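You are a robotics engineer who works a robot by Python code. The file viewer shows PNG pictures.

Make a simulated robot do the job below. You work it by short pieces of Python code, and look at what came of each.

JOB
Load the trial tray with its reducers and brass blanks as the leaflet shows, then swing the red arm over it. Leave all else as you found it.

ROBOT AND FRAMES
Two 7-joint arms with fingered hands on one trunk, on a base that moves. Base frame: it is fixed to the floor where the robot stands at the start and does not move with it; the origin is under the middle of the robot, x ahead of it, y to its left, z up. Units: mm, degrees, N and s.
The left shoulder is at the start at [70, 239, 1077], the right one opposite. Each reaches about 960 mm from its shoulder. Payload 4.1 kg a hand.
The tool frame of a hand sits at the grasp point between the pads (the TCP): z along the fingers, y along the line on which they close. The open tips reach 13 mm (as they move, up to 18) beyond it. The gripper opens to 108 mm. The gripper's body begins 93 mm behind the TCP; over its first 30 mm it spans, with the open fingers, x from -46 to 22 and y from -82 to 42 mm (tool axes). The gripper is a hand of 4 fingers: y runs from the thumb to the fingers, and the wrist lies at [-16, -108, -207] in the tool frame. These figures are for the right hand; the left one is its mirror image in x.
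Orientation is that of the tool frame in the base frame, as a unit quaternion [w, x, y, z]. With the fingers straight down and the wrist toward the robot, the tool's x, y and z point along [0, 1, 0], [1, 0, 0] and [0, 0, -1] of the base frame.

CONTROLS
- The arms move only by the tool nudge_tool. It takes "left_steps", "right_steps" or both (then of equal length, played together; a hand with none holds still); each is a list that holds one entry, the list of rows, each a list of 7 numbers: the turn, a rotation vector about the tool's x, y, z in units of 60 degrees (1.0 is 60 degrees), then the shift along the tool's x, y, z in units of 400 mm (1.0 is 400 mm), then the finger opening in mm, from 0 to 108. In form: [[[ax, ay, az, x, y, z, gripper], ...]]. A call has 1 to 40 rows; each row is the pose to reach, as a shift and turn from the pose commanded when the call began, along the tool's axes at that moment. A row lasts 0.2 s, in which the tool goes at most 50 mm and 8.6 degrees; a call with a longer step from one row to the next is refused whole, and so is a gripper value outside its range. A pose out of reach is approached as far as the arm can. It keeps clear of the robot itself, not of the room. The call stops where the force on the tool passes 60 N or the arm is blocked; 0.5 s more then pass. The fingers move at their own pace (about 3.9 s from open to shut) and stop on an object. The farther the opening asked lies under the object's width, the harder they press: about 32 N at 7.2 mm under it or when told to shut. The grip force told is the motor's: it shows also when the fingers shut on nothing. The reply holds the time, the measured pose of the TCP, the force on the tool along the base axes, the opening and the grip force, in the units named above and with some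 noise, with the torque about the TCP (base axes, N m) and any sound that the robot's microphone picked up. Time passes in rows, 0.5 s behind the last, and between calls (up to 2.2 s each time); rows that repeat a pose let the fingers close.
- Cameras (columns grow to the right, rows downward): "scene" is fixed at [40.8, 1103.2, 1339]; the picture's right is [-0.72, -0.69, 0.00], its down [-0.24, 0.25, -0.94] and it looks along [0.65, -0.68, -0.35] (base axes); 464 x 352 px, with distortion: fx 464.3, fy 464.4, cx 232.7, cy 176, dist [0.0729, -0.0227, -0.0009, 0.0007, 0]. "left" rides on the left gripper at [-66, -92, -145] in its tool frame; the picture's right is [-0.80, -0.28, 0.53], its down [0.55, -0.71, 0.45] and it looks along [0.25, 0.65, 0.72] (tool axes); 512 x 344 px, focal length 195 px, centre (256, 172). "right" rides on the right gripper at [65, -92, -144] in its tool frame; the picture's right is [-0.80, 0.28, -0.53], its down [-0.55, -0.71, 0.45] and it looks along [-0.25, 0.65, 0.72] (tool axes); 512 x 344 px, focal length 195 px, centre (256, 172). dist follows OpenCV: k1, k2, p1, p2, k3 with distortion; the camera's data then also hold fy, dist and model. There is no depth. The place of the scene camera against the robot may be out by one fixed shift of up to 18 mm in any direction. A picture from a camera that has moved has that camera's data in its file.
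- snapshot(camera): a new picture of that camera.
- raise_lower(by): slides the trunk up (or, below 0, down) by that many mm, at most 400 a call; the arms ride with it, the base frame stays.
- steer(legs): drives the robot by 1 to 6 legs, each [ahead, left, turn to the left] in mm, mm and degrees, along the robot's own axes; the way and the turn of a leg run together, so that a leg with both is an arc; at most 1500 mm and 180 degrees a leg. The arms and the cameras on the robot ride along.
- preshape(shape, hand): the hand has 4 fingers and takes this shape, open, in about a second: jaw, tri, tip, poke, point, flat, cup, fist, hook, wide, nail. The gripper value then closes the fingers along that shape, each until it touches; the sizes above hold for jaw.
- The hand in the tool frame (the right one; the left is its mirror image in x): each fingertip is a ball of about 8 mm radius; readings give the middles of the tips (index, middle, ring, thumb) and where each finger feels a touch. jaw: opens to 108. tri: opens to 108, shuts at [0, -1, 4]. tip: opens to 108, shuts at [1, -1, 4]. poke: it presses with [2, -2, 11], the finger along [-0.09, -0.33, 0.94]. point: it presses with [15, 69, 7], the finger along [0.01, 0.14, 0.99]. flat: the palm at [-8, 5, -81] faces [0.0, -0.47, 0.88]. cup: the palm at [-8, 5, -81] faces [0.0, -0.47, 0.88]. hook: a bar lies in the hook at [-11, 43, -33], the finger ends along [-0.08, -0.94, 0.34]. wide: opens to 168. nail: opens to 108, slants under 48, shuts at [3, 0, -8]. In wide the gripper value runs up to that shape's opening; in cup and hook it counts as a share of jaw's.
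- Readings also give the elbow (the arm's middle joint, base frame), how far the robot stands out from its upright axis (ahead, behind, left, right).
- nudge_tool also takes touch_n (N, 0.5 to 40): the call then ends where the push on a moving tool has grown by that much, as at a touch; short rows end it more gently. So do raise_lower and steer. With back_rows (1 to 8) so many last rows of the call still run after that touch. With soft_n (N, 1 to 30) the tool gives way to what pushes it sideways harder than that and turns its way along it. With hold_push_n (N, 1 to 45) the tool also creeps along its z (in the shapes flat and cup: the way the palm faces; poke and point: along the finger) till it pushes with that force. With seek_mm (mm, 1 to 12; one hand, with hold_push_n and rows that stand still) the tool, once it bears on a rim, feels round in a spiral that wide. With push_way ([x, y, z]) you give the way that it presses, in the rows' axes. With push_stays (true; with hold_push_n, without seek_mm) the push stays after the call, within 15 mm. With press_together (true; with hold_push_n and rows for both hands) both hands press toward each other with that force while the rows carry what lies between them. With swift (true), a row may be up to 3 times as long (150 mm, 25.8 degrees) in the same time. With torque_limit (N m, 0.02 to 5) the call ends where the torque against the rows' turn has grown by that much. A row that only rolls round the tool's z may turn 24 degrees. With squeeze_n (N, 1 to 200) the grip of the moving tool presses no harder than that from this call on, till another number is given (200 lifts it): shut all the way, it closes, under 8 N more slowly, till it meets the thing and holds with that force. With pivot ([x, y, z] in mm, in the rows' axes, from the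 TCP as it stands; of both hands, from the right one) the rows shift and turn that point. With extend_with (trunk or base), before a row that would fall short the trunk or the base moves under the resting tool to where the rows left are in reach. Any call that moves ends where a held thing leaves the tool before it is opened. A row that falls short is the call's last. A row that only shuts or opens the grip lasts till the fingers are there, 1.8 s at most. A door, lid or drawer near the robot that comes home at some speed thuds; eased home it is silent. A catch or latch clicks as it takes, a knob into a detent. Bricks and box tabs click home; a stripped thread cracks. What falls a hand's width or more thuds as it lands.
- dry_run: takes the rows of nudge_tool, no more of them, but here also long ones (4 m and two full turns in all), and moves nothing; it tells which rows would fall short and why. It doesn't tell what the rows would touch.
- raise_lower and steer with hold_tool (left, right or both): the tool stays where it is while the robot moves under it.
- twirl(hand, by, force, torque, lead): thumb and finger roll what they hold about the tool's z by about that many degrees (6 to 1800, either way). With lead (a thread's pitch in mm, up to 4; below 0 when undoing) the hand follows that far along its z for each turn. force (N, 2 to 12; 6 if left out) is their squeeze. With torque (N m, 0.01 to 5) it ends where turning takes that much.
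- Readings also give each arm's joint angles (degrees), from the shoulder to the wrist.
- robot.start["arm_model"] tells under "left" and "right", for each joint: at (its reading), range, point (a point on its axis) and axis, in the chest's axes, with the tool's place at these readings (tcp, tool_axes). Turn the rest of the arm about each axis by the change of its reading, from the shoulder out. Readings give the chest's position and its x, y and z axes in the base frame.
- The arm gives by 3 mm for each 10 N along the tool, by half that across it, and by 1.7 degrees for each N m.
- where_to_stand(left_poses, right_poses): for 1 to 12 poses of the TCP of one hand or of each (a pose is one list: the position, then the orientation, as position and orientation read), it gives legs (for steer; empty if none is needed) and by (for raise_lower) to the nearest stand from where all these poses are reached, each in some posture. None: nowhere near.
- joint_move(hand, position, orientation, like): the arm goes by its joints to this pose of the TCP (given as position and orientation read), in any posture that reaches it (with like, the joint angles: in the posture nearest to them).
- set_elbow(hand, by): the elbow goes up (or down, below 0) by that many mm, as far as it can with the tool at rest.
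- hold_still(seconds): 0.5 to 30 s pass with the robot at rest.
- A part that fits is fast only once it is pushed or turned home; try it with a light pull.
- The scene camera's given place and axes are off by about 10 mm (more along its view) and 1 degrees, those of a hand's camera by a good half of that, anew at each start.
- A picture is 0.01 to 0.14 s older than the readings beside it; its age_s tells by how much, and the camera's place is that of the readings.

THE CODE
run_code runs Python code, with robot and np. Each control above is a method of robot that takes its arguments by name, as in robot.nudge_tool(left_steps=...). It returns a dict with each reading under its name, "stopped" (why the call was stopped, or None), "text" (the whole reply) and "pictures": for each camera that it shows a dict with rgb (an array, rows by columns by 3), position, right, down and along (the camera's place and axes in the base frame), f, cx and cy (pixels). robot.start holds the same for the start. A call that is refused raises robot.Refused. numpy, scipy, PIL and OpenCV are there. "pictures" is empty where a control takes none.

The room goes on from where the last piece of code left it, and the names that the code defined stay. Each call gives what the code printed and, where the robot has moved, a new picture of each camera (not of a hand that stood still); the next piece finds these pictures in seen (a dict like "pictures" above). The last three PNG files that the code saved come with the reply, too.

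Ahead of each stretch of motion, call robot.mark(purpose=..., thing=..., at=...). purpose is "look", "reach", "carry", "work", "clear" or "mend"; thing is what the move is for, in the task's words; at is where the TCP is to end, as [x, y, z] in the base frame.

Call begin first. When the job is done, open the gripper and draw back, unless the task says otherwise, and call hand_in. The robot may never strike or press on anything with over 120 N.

Request:
begin()

```text
The code runs in /workdir/runs/start0.
time_s: 0.0
left_position: [435.2, 515.1, 1145.3]
left_orientation: [0.0, 0.707, 0.707, -0.001]
left_contact_force: [0.3, 1.1, -0.3]
left_moment: [-0.01, 0.0, -0.01]
left_finger_gap: 107.1
left_grip_force: 0.0
left_shape: jaw
left_fingertips: [[-9.8, 61.0, 4.3], [9.7, 61.8, 4.6], [27.5, 61.7, 0.3], [6.8, -61.1, 1.9]]
left_joint angles: [-0.2, 92.9, 47.6, 119.7, 97.1, -97.8, 32.0]
left_elbow: [93.2, 620.5, 1118.6]
right_position: [649.3, 37.2, 1145.0]
right_orientation: [0.0, 0.707, 0.707, -0.001]
right_contact_force: [0.3, -0.1, -0.3]
right_moment: [0.0, 0.02, 0.0]
right_finger_gap: 107.9
right_grip_force: 0.0
right_shape: jaw
right_fingertips: [[8.7, 61.0, 3.3], [-9.7, 62.3, 4.1], [-28.3, 62.0, -0.7], [-6.8, -60.8, 2.0]]
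right_joint angles: [108.8, 36.1, -62.2, 74.5, -105.1, 93.9, -120.0]
right_elbow: [435.6, -283.3, 1259.9]
trunk travel left (down, up): [-583.0, 357.0]
robot x, y, heading: [1.0, 1.4, -0.0]
stands out: [731.0, 289.0, 694.0, 358.0]
chest position: [4.5, 1.6, 1076.1]
chest axes: [[1.0, 0.0, -0.0034], [0.0, 1.0, -0.0021], [0.0034, 0.0021, 1.0]]
at 0 s; pictures: scene, right, left
```

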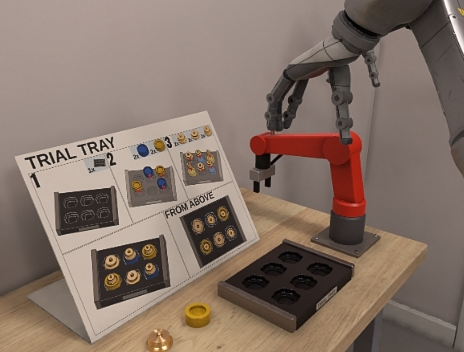

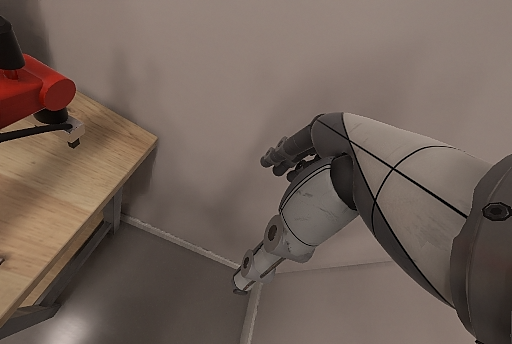

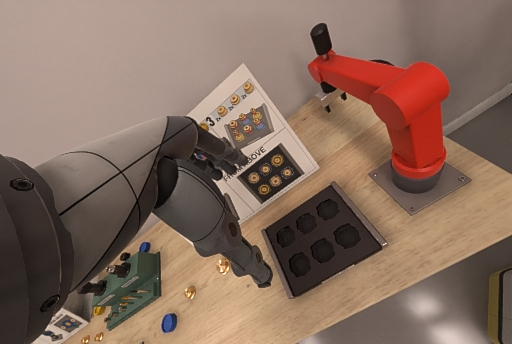

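```python
from PIL import Image
import cv2, json
print(robot.start.keys())
for k,p in robot.start['pictures'].items():
    print(k,{a:(b if a!='rgb' else b.shape) for a,b in p.items()})
print(robot.start['arm_model'])
def up(img,box,s,name):
    x0,y0,x1,y1=box
    c=img[y0:y1,x0:x1]
    c=cv2.resize(c,None,fx=s,fy=s,interpolation=cv2.INTER_CUBIC)
    Image.fromarray(c).save(name)
sc=robot.start['pictures']['scene']['rgb']
up(sc,(0,100,280,352),4,'a.png')
up(robot.start['pictures']['left']['rgb'],(0,0,512,344),3,'b.png')
```

```text
dict_keys(['stopped', 'text', 'time_s', 'left_position', 'left_orientation', 'left_contact_force', 'left_moment', 'left_finger_gap', 'left_grip_force', 'left_shape', 'left_fingertips', 'left_joint angles', 'left_elbow', 'right_position', 'right_orientation', 'right_contact_force', 'right_moment', 'right_finger_gap', 'right_grip_force', 'right_shape', 'right_fingertips', 'right_joint angles', 'right_elbow', 'trunk travel left (down, up)', 'robot x, y, heading', 'stands out', 'chest position', 'chest axes', 'pictures', 'arm_model'])
scene {'position': array([  40.8, 1103.2, 1339. ]), 'right': array([-0.721 , -0.6929,  0.    ]), 'down': array([-0.2428,  0.2526, -0.9366]), 'along': array([ 0.649 , -0.6753, -0.3503]), 'f': 464.3, 'cx': 232.7, 'cy': 176.0, 'fy': 464.4, 'dist': array([ 0.0729, -0.0227, -0.0009,  0.0007,  0.    ]), 'model': 'radial', 'age_s': 0.026, 'rgb': (352, 464, 3)}
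right {'position': array([ 557.6,  101.9, 1289.7]), 'right': array([ 0.2832, -0.7968,  0.5338]), 'down': array([-0.7055, -0.5502, -0.4468]), 'along': array([ 0.6497, -0.25  , -0.7179]), 'f': 194.8, 'cx': 256.0, 'cy': 172.0, 'age_s': 0.02, 'rgb': (344, 512, 3)}
left {'position': array([ 343.1,  450.2, 1290.2]), 'right': array([-0.2849, -0.7974, -0.532 ]), 'down': array([-0.7071,  0.5494, -0.4451]), 'along': array([ 0.6472,  0.2494, -0.7204]), 'f': 194.8, 'cx': 256.0, 'cy': 172.0, 'age_s': 0.043, 'rgb': (344, 512, 3)}
{'left': {'at': [-0.21, 92.89, 47.62, 119.66, 97.09, -97.76, 32.01], 'range': [[-66.0, 170.0], [-23.0, 147.0], [-147.0, 147.0], [2.0, 144.0], [-164.0, 164.0], [-115.0, 115.0], [-172.0, 172.0]], 'point': [[66.3, 163.4, 0.9], [66.3, 237.0, 1.0], [66.1, 351.7, 7.0], [87.1, 618.2, 44.4], [159.5, 589.3, 122.3], [318.6, 526.1, 281.5], [352.0, 526.3, 237.8]], 'axis': [[0.001, -0.9547, -0.2975], [1.0, 0.0011, -0.0001], [0.0011, -0.9986, -0.0525], [0.7386, 0.0362, -0.6732], [-0.5864, 0.5272, -0.615], [-0.4213, -0.8469, -0.3244], [-0.6064, -0.0029, 0.7952]], 'slides': [False, False, False, False, False, False, False], 'tcp': [428.0, 510.7, 75.1], 'tool_axes': [[-0.0002, 1.0, 0.0035], [1.0, 0.0002, 0.0058], [0.0058, 0.0035, -1.0]]}, 'right': {'at': [108.77, 36.1, -62.22, 74.46, -105.11, 93.89, -120.03], 'range': [[-66.0, 170.0], [-23.0, 147.0], [-147.0, 147.0], [2.0, 144.0], [-164.0, 164.0], [-115.0, 115.0], [-172.0, 172.0]], 'point': [[66.3, -167.9, 0.2], [86.8, -233.0, 27.6], [189.6, -258.4, 72.3], [433.1, -287.3, 184.9], [496.8, -211.0, 232.5], [531.9, 15.4, 279.1], [565.2, 15.6, 235.3]], 'axis': [[-0.001, -0.9559, 0.2936], [0.3248, -0.2779, -0.904], [0.8944, -0.2206, 0.3892], [-0.4307, -0.1899, 0.8823], [0.3559, 0.8626, 0.3594], [-0.6884, 0.5021, -0.5234], [0.6064,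 0.0024, -0.7952]], 'slides': [False, False, False, False, False, False, False], 'tcp': [641.3, 32.2, 72.8], 'tool_axes': [[0.0001, 1.0, 0.0031], [1.0, -0.0001, 0.0057], [0.0057, 0.0031, -1.0]]}}
at 0 s; pictures: a.png, b.png
```

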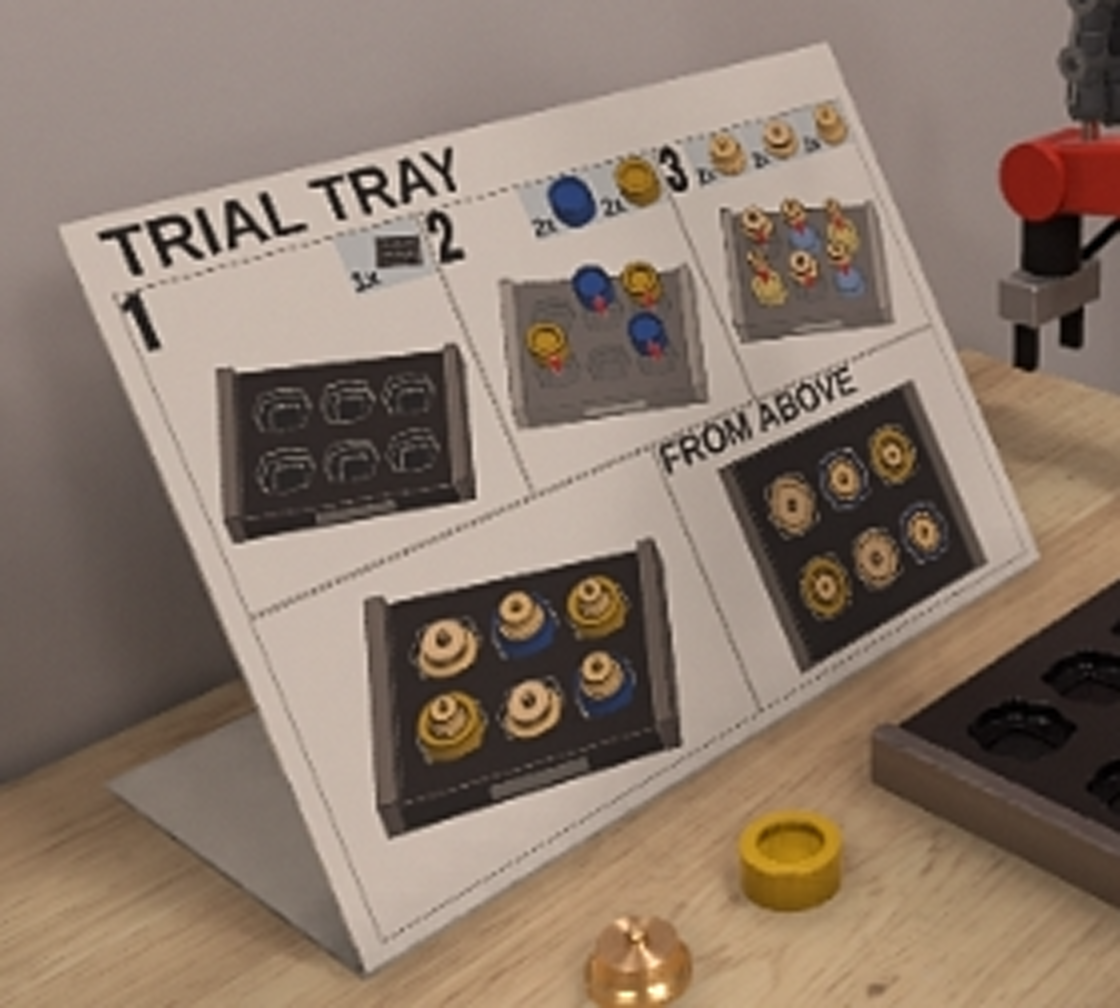

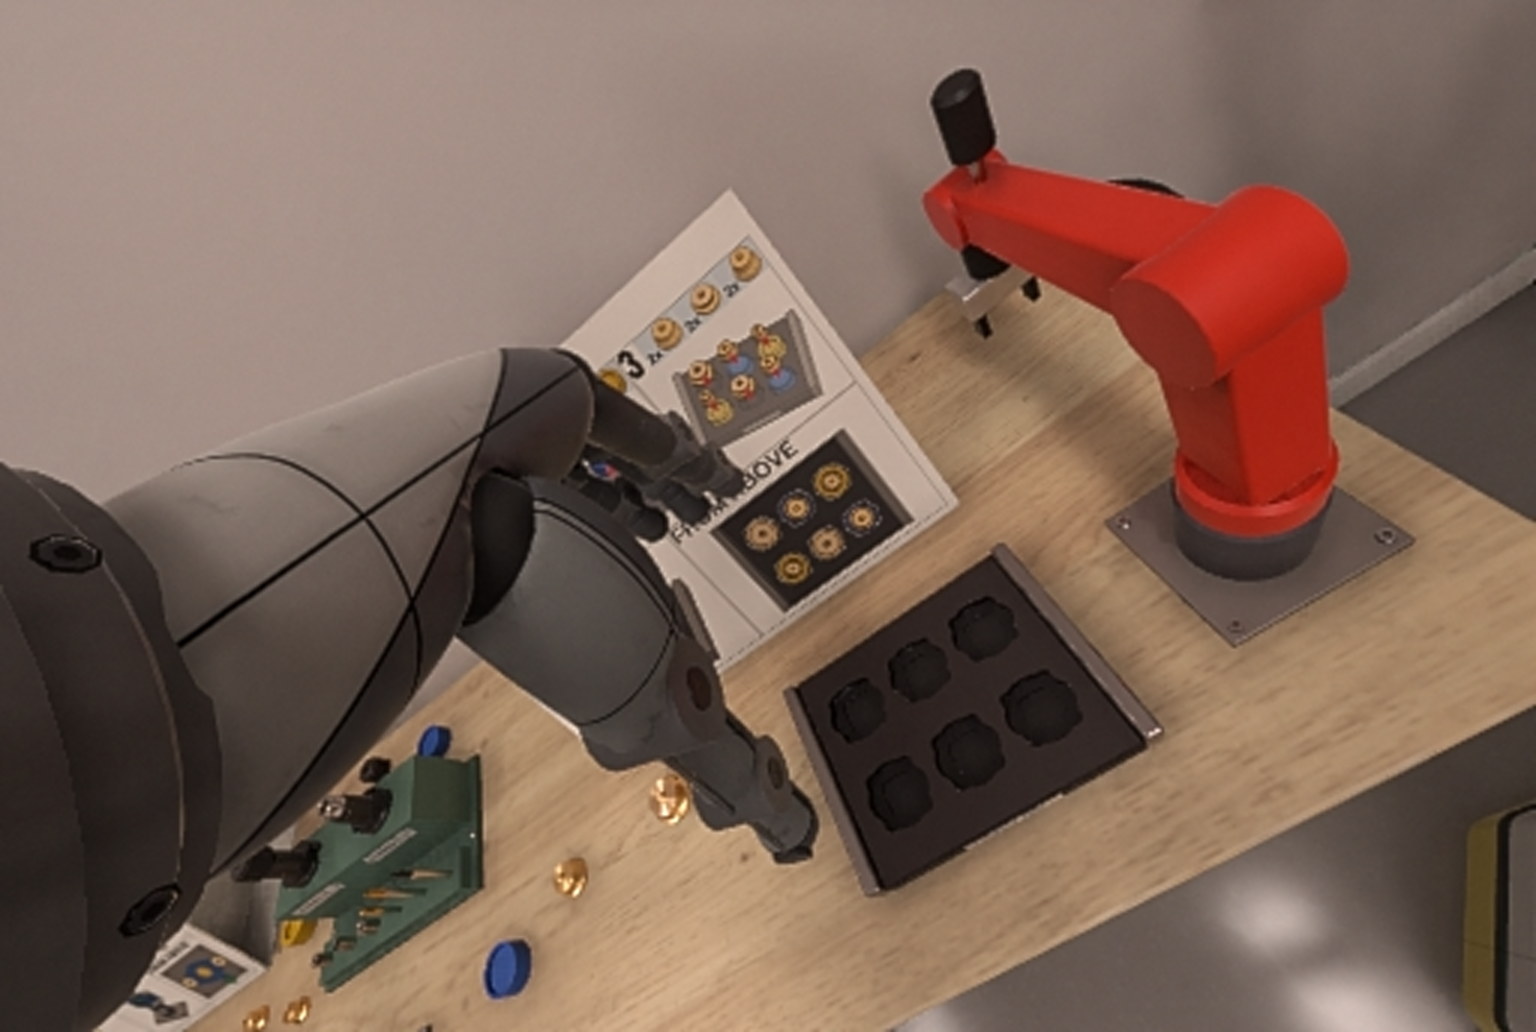

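```python
from scipy.spatial.transform import Rotation as Rot
def snap(cam,n=1):
    ims=[]
    for i in range(n):
        r=robot.snapshot(camera=cam); p=r['pictures'][cam]; ims.append(p['rgb'].astype(float))
    p=dict(p); p['rgb']=np.clip(np.mean(ims,0),0,255).astype(np.uint8); return p
def ray(p,u,v):
    if 'dist' in p:
        K=np.array([[p['f'],0,p['cx']],[0,p['fy'],p['cy']],[0,0,1]])
        x,y=cv2.undistortPoints(np.array([[[u,v]]],float),K,np.array(p['dist']))[0,0]
    else:
        x=(u-p['cx'])/p['f']; y=(v-p['cy'])/p['f']
    d=x*p['right']+y*p['down']+p['along']
    return np.array(p['position']),d/np.linalg.norm(d)
def proj(p,X):
    X=np.atleast_2d(X).astype(float)-p['position']
    c=np.stack([X@p['right'],X@p['down'],X@p['along']],1)
    if 'dist' in p:
        K=np.array([[p['f'],0,p['cx']],[0,p['fy'],p['cy']],[0,0,1]])
        return cv2.projectPoints(c,np.zeros(3),np.zeros(3),K,np.array(p['dist']))[0][:,0]
    return np.stack([p['cx']+p['f']*c[:,0]/c[:,2],p['cy']+p['f']*c[:,1]/c[:,2]],1)
def onz(p,u,v,z):
    o,d=ray(p,u,v); return o+d*(z-o[2])/d[2]
def tri(*obs):
    A=np.zeros((3,3));b=np.zeros(3);rs=[]
    for p,u,v in obs:
        o,d=ray(p,u,v);M=np.eye(3)-np.outer(d,d);A+=M;b+=M@o;rs.append((o,M))
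    X=np.linalg.solve(A,b)
    return X.round(1),[round(float(np.linalg.norm(M@(X-o))),1) for o,M in rs]
S0=snap('scene',8);L0=snap('left',8);R0=snap('right',4)
print(robot.snapshot(camera='scene')['text'])
up(S0['rgb'],(130,110,464,352),4,'a.png')
up(L0['rgb'],(230,10,490,310),4,'b.png')
up(L0['rgb'],(20,220,260,344),6,'c.png')
```

```text
taken
at 0 s; pictures: a.png, b.png, c.png
```

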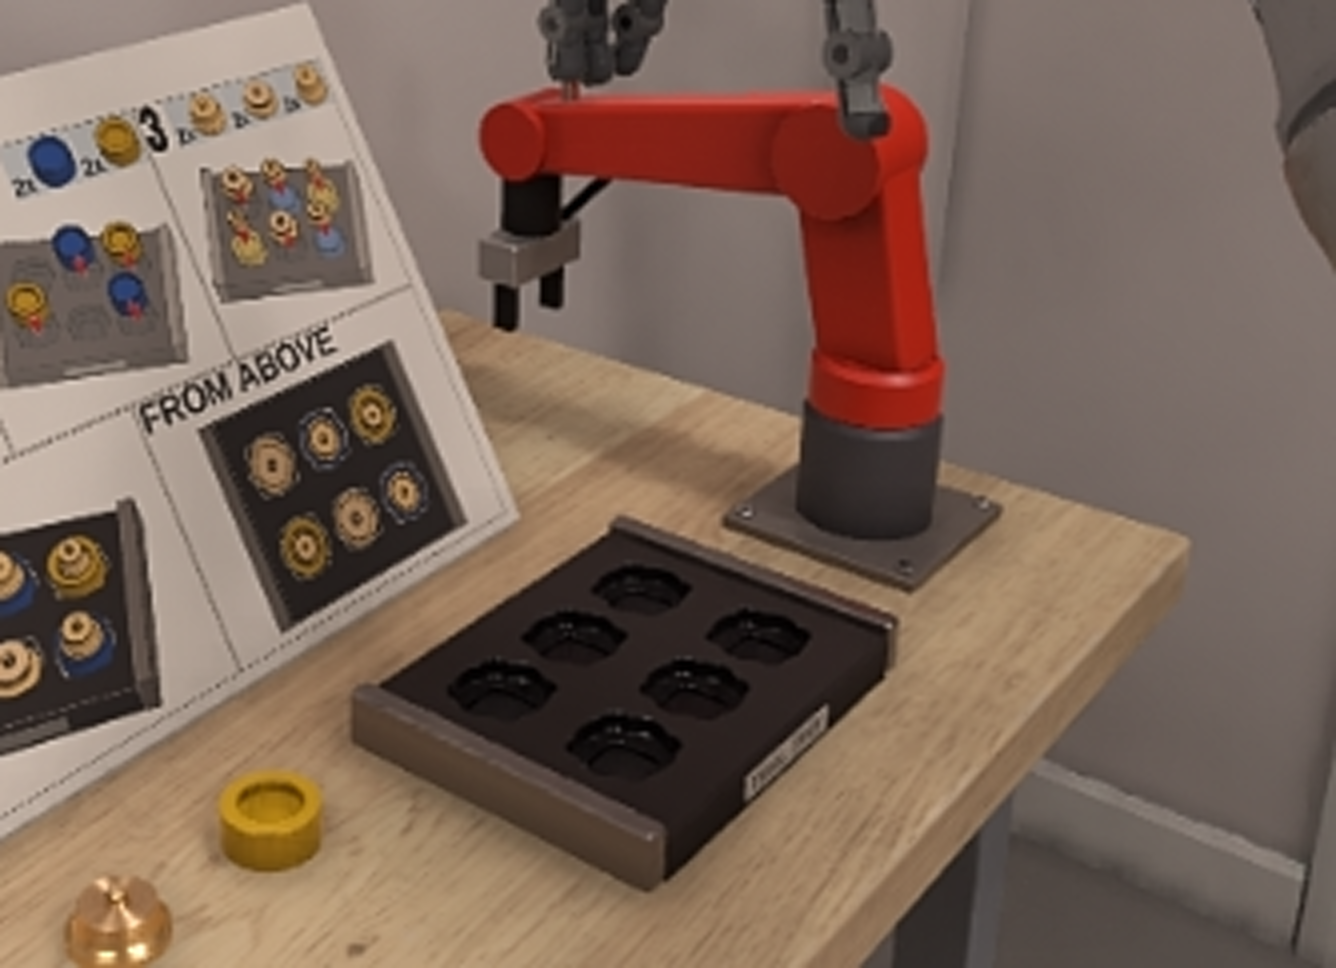

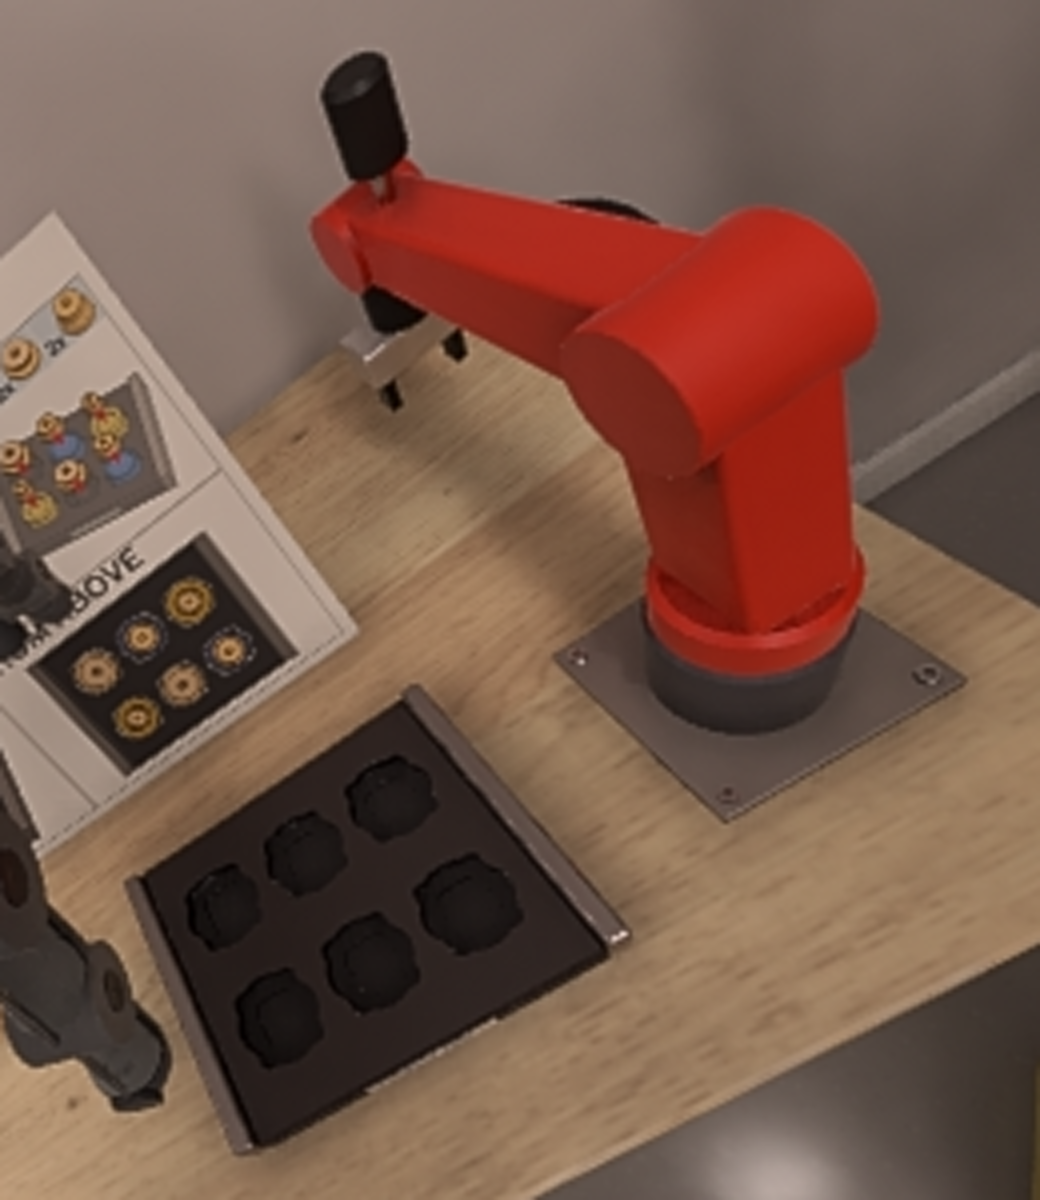

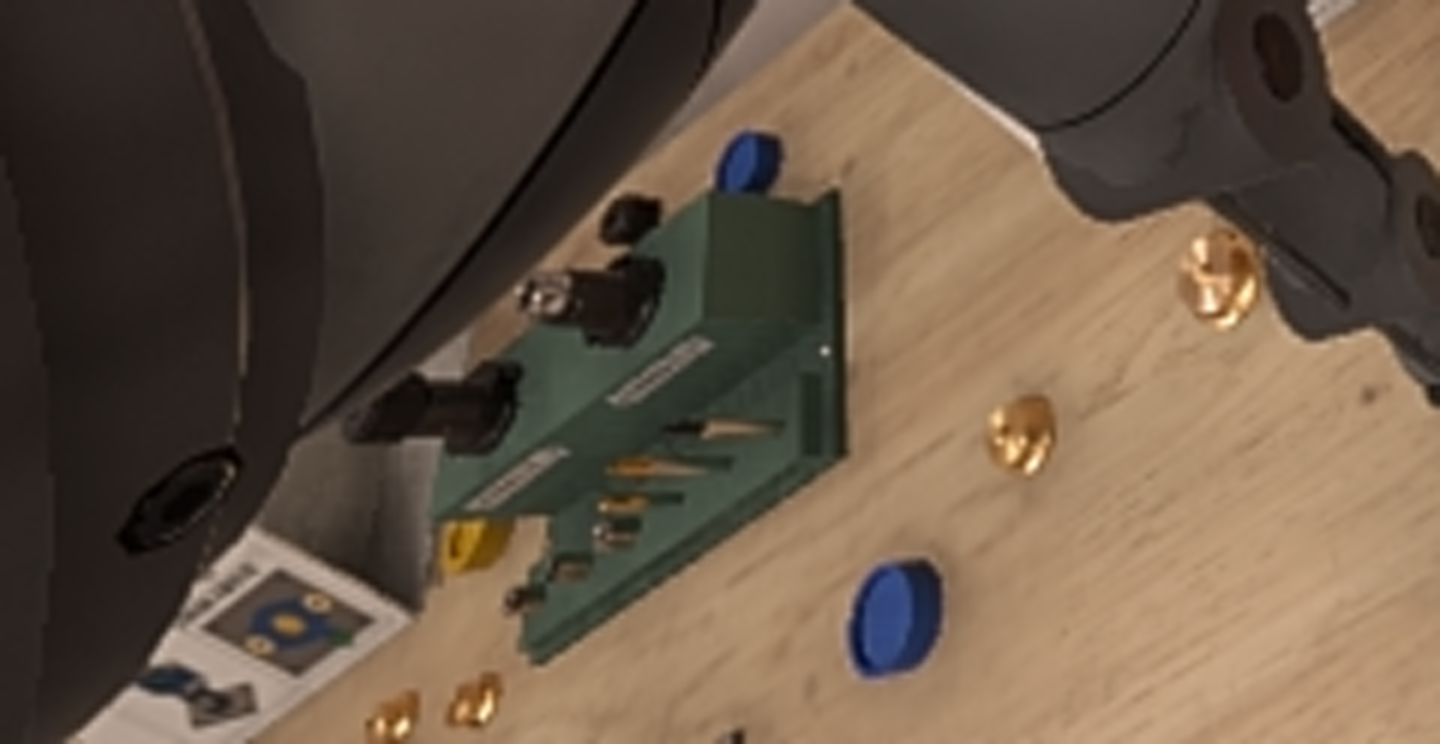

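```python
def s_(x,y): return (S0,130+(x+.5)/4-.5,110+(y+.5)/4-.5)
def l_(x,y): return (L0,230+(x+.5)/4-.5,10+(y+.5)/4-.5)
def c_(x,y): return (L0,20+(x+.5)/6-.5,220+(y+.5)/6-.5)
pts={'screw far-left':((746,513),(578,657)),'screw near-left':((906,567),(728,795)),'screw near-right':((983,503),(928,675)),
'p far right':((641,588),(391,798)),'p far mid':((575,635),(307,853)),'p far left':((502,689),(224,907)),
'p near right':((758,635),(468,903)),'p near mid':((695,687),(372,963)),'p near left':((624,745),(279,1017)),
'leaflet br':((519,519),(358,632)),'leaflet tr':((305,3),(54,212)),'knot':((357,949),(72,1103)),
'rail nr':((893,622),(625,935)),'rail fr':((622,518),(415,686)),'rail nl':((652,838),(240,1150)),'rail fl':((354,692),(126,880)),
'handle base':((570,98),(385,198))}
for k,(a,b) in pts.items(): print(k,tri(s_(*a),l_(*b)))
print('blank',tri(s_(118,890),c_(1205,265)))
```

```text
screw far-left (array([521.5, 358.4, 877.8]), [5.7, 5.7])
screw near-left (array([433.6, 352.1, 877.5]), [6.5, 6.5])
screw near-right (array([439.5, 264.7, 877.4]), [7.0, 7.0])
p far right (array([501.9, 473.2, 889.1]), [4.8, 4.8])
p far mid (array([499.1, 525.4, 887.9]), [4.5, 4.5])
p far left (array([495.7, 579.6, 886.9]), [4.8, 4.8])
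p near right (array([440.7, 468.7, 887.8]), [5.6, 5.6])
p near mid (array([436.9, 521.6, 887.2]), [5.3, 5.3])
p near left (array([434.2, 575.1, 886.2]), [5.6, 5.6])
leaflet br (array([606.9, 438.7, 873.7]), [4.8, 4.8])
leaflet tr (array([ 748.4,  447.9, 1125.1]), [0.8, 0.8])
knot (array([448.2, 716.1, 862.9]), [6.0, 6.0])
rail nr (array([401.2, 421.6, 890.5]), [6.3, 6.3])
rail fr (array([546.1, 431.3, 894. ]), [5.1, 5.1])
rail nl (array([389.7, 617.3, 887.8]), [6.6, 6.6])
rail fl (array([537.1, 628.3, 890. ]), [4.7, 4.7])
handle base (array([ 665. ,  329.9, 1068.2]), [1.5, 1.5])
blank (array([518.8, 768.7, 880.1]), [4.5, 4.5])
at 0 s; pictures: none, as the robot has not moved
```

```python
ZT=865
for k,a in {'blue1':(895,620),'blank2':(1022,435),'blank1':(1220,280),'blue2':(750,165),'yellow2':(475,545),'b3':(475,702),'b4':(392,718),'thing':(730,740),'rack c1':(845,455),'rack c2':(838,190),'rack c3':(535,662),'leaf2':(418,615)}.items():
    print(k,onz(*c_(*a),ZT+(8 if k[0] in 'by' else 0)).round())
print('yellow',onz(*s_(270,822),ZT+8))
for a in [(1190,540),(870,900),(445,312)]: print(onz(*s_(*a),ZT))
def ortho(p,x0,x1,y0,y1,z,s=1,grid=50):
    # up = +x, left = +y
    xs=x1-(np.arange(int((x1-x0)*s))+.5)/s; ys=y1-(np.arange(int((y1-y0)*s))+.5)/s
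    X,Y=np.meshgrid(xs,ys,indexing='ij')
    P=np.stack([X.ravel(),Y.ravel(),np.full(X.size,z)],1)
    uv=proj(p,P).astype(np.float32)
    uv[((P-p['position'])@p['along'])<1]=-10
    im=cv2.remap(p['rgb'],uv[:,0].reshape(X.shape),uv[:,1].reshape(X.shape),cv2.INTER_CUBIC)
    if grid:
        o=im.copy()
        for x in range(int(np.ceil(x0/grid)*grid),int(x1),grid):
            r=int((x1-x)*s); cv2.line(o,(0,r),(im.shape[1],r),(0,255,255),1); cv2.putText(im,str(x),(2,r-2),0,.4,(255,255,255),1);cv2.putText(o,str(x),(2,r-2),0,.4,(255,255,255),1)
        for y in range(int(np.ceil(y0/grid)*grid),int(y1),grid):
            c=int((y1-y)*s); cv2.line(o,(c,0),(c,im.shape[0]),(0,255,255),1); cv2.putText(im,str(y),(c+2,10),0,.4,(255,255,255),1);cv2.putText(o,str(y),(c+2,10),0,.4,(255,255,255),1)
        im=cv2.addWeighted(im,.8,o,.2,0)
    return im
Image.fromarray(ortho(L0,200,1000,100,1600,ZT,1,100)).save('a.png')
up(R0['rgb'],(0,0,512,344),2,'b.png')
up(S0['rgb'],(80,115,260,315),6,'c.png')
```

```text
blue1 [458. 971. 873.]
blank2 [501. 890. 873.]
blank1 [518. 771. 873.]
blue2 [ 725. 1101.  873.]
yellow2 [ 601. 1332.  873.]
b3 [ 518. 1299.  873.]
b4 [ 534. 1384.  873.]
thing [ 447. 1091.  865.]
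rack c1 [ 538. 1017.  865.]
rack c2 [ 677. 1030.  865.]
rack c3 [ 524. 1263.  865.]
leaf2 [ 585. 1398.  865.]
yellow [508.54598111 697.9510346  873.        ]
[348.1044155  203.29536293 865.        ]
[319.11533195 563.7721942  865.        ]
[840.08401865 239.30231568 865.        ]
at 0 s; pictures: a.png, b.png, c.png
```

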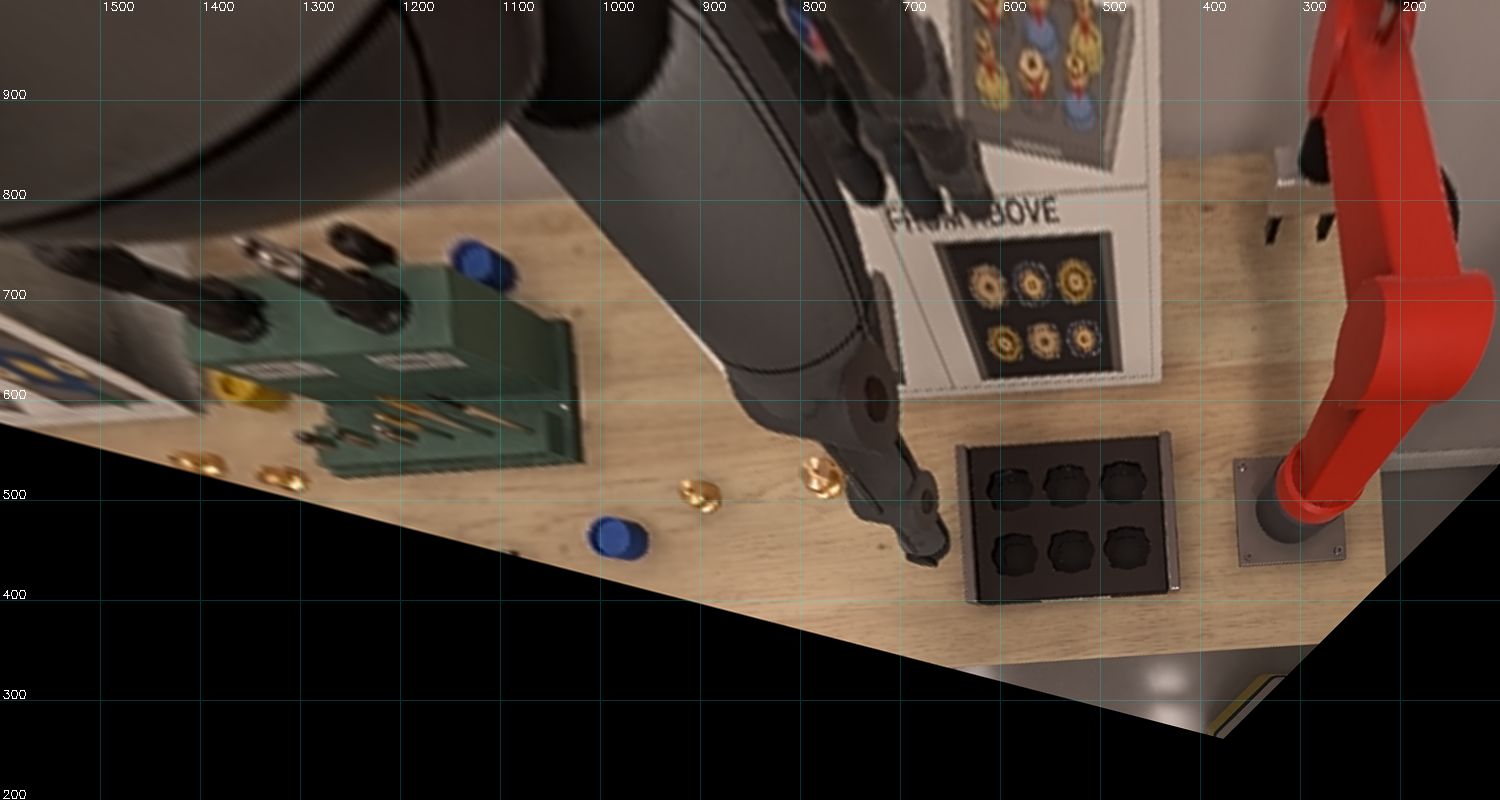

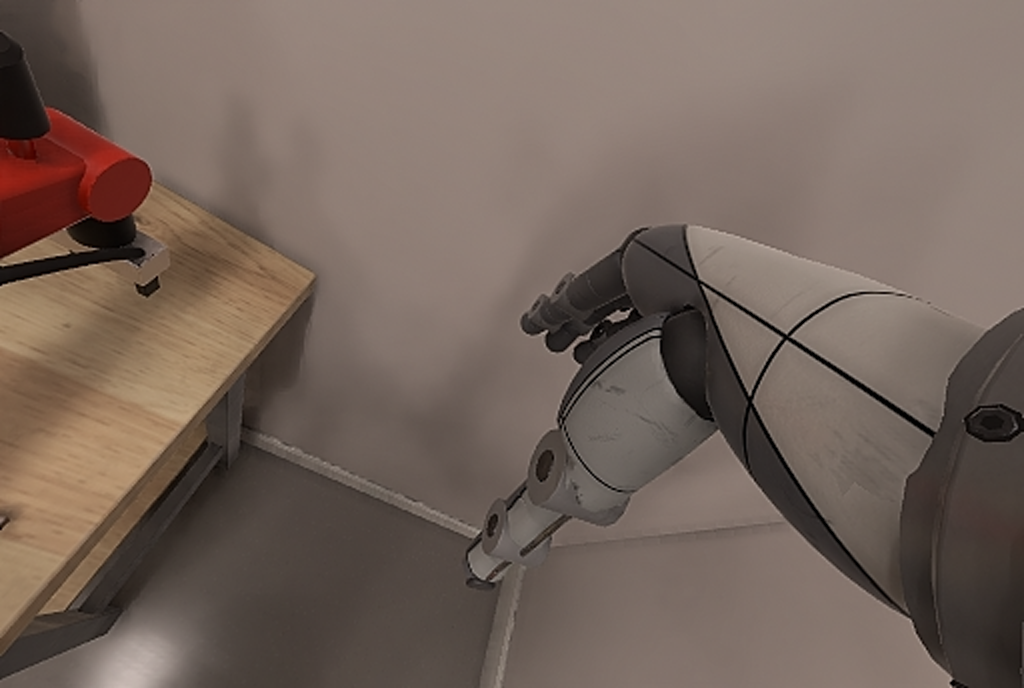

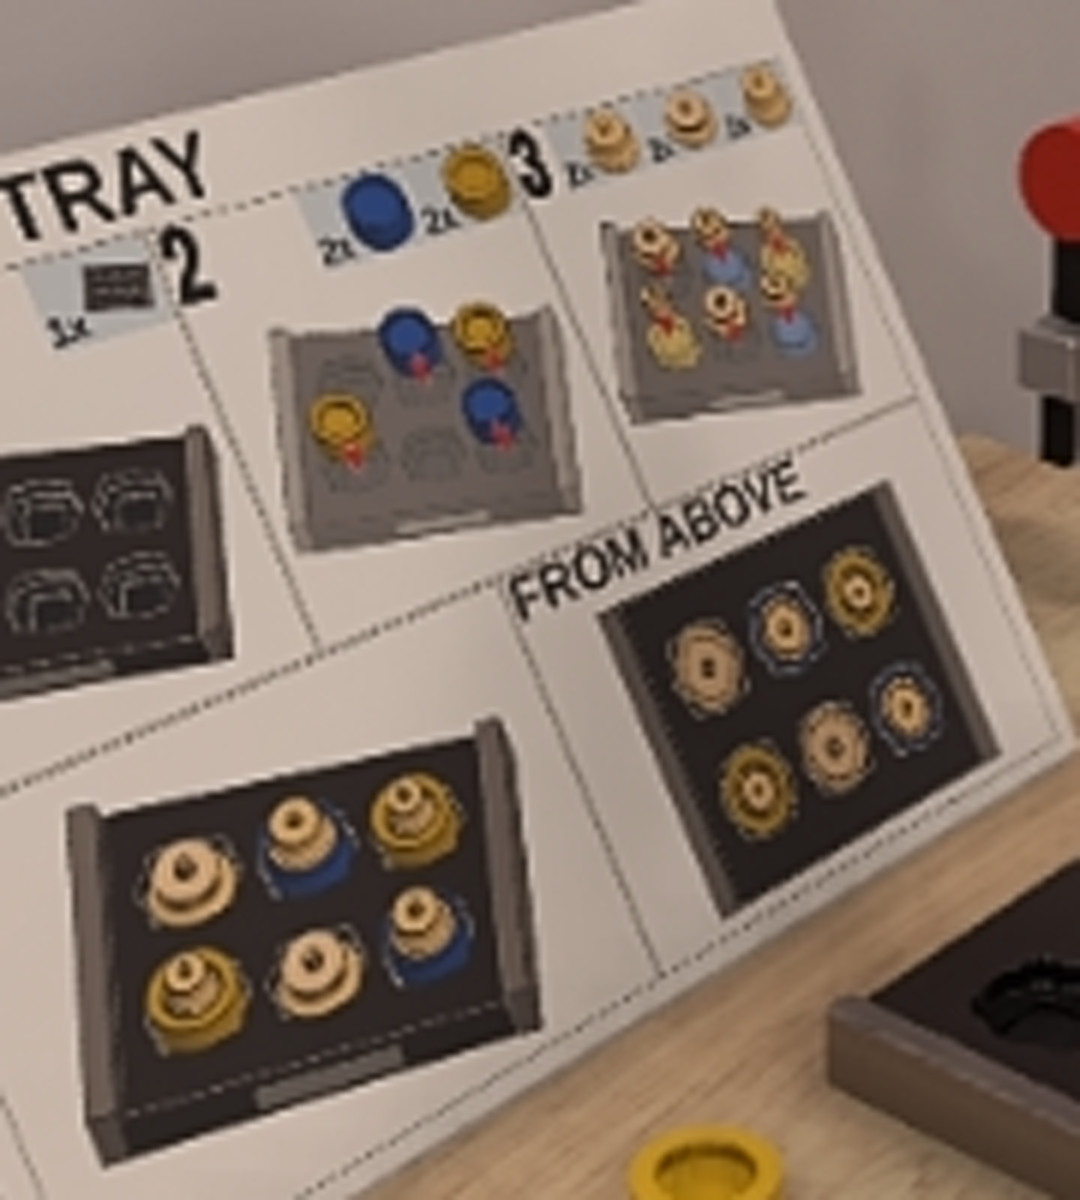

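```python
for a in [(255,277),(246,343),(123,224),(235,268),(390,261)]: print('floor',a,onz(R0,*a,0).round())
for z in (150,250,350,450): print('base',z,onz(L0,490,280,z).round(),onz(L0,488,340,z).round(),onz(L0,511,268,z).round())
print('scene floor',onz(*s_(1020,835),0).round(),onz(*s_(1290,940),0).round())
print('handle top', tri(l_(357,72),(R0,2,22)))
print('handle bot', tri(l_(385,198),(R0,11,77),s_(570,98)))
print('corner',onz(R0,158,138,ZT))
for a in [(300,335),(400,285),(511,236)]: print('edge',onz(L0,*a,ZT).round())
qd=[0,.7071,.7071,0]
P=[[502,473,900],[435,575,900],[725,1101,880],[601,1332,880],[534,1384,880]]
r=robot.where_to_stand(left_poses=[p+qd for p in P]);print(r['text'])
```

```text
floor (255, 277) [ 917. -626.    0.]
floor (246, 343) [ 576. -683.    0.]
floor (123, 224) [845. 260.   0.]
floor (235, 268) [ 909. -462.    0.]
floor (390, 261) [ 1771. -2338.     0.]
base 150 [281. 164. 150.] [145. 302. 150.] [291.  85. 150.]
base 250 [287. 189. 250.] [162. 315. 250.] [296. 117. 250.]
base 350 [292. 214. 350.] [180. 328. 350.] [300. 149. 350.]
base 450 [298. 239. 450.] [197. 341. 450.] [305. 181. 450.]
scene floor [ 765. -634.    0.] [ 491. -672.    0.]
handle top (array([ 700.7,  312.6, 1103.8]), [0.0, 0.0])
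handle bot (array([ 685.3,  313. , 1055.4]), [9.5, 5.5, 7.5])
corner [852.2916061  217.31729686 865.        ]
edge [340. 636. 865.]
edge [351. 444. 865.]
edge [355. 283. 865.]
legs: [[0.0, 750.0, 0.0]]
by: 0.0
at 0 s; pictures: scene
```

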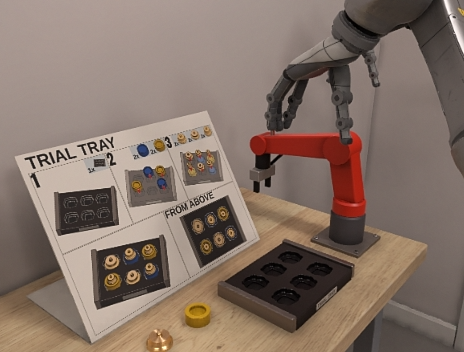

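```python
robot.mark(purpose="reach",thing="reducers on the bench",at=[395,1265,1275])
r=robot.raise_lower(by=130);print(r['stopped'],r['left_position'],r['right_position'])
L1=snap('left',6);R1=snap('right',4);S1=snap('scene',6)
r=robot.steer(legs=[[-40,750,0]]);print(r['text'])
last=r
L2=snap('left',8);R2=snap('right',8)
up(L2['rgb'],(0,0,512,344),3,'a.png');up(R2['rgb'],(0,0,512,344),3,'b.png');up(L1['rgb'],(0,0,512,344),3,'c.png')
```

```text
None [435.4, 515.6, 1274.1] [649.6, 37.5, 1272.8]
time_s: 6.8
left_position: [399.9, 1257.4, 1275.6]
left_orientation: [-0.001, 0.708, 0.706, 0.0]
left_contact_force: [-0.5, 0.2, -0.4]
left_moment: [-0.01, 0.0, 0.01]
left_finger_gap: 107.1
left_grip_force: 0.1
left_shape: jaw
left_fingertips: [[-9.8, 61.0, 4.3], [9.7, 61.8, 4.6], [27.5, 61.7, 0.3], [6.8, -61.1, 1.9]]
left_joint angles: [-0.3, 93.1, 47.8, 119.5, 97.3, -97.8, 32.0]
left_elbow: [57.4, 1366.2, 1248.7]
right_position: [610.6, 777.1, 1273.6]
right_orientation: [-0.001, 0.709, 0.705, -0.002]
right_contact_force: [-0.2, -0.1, 0.3]
right_moment: [-0.02, 0.06, 0.0]
right_finger_gap: 107.9
right_grip_force: 0.1
right_shape: jaw
right_fingertips: [[8.7, 61.0, 3.3], [-9.7, 62.3, 4.1], [-28.3, 62.0, -0.7], [-6.8, -60.8, 2.0]]
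right_joint angles: [109.0, 36.2, -62.4, 74.3, -104.8, 93.9, -120.2]
right_elbow: [396.9, 457.9, 1392.3]
trunk travel left (down, up): [-712.0, 228.0]
robot x, y, heading: [-41.4, 742.9, -0.2]
stands out: [732.0, 289.0, 693.0, 359.0]
chest position: [-33.2, 747.0, 1204.7]
chest axes: [[1.0, -0.0043, -0.0036], [0.0043, 1.0, -0.0013], [0.0036, 0.0013, 1.0]]
at 7 s; pictures: scene, right, left, a.png, b.png, c.png
```

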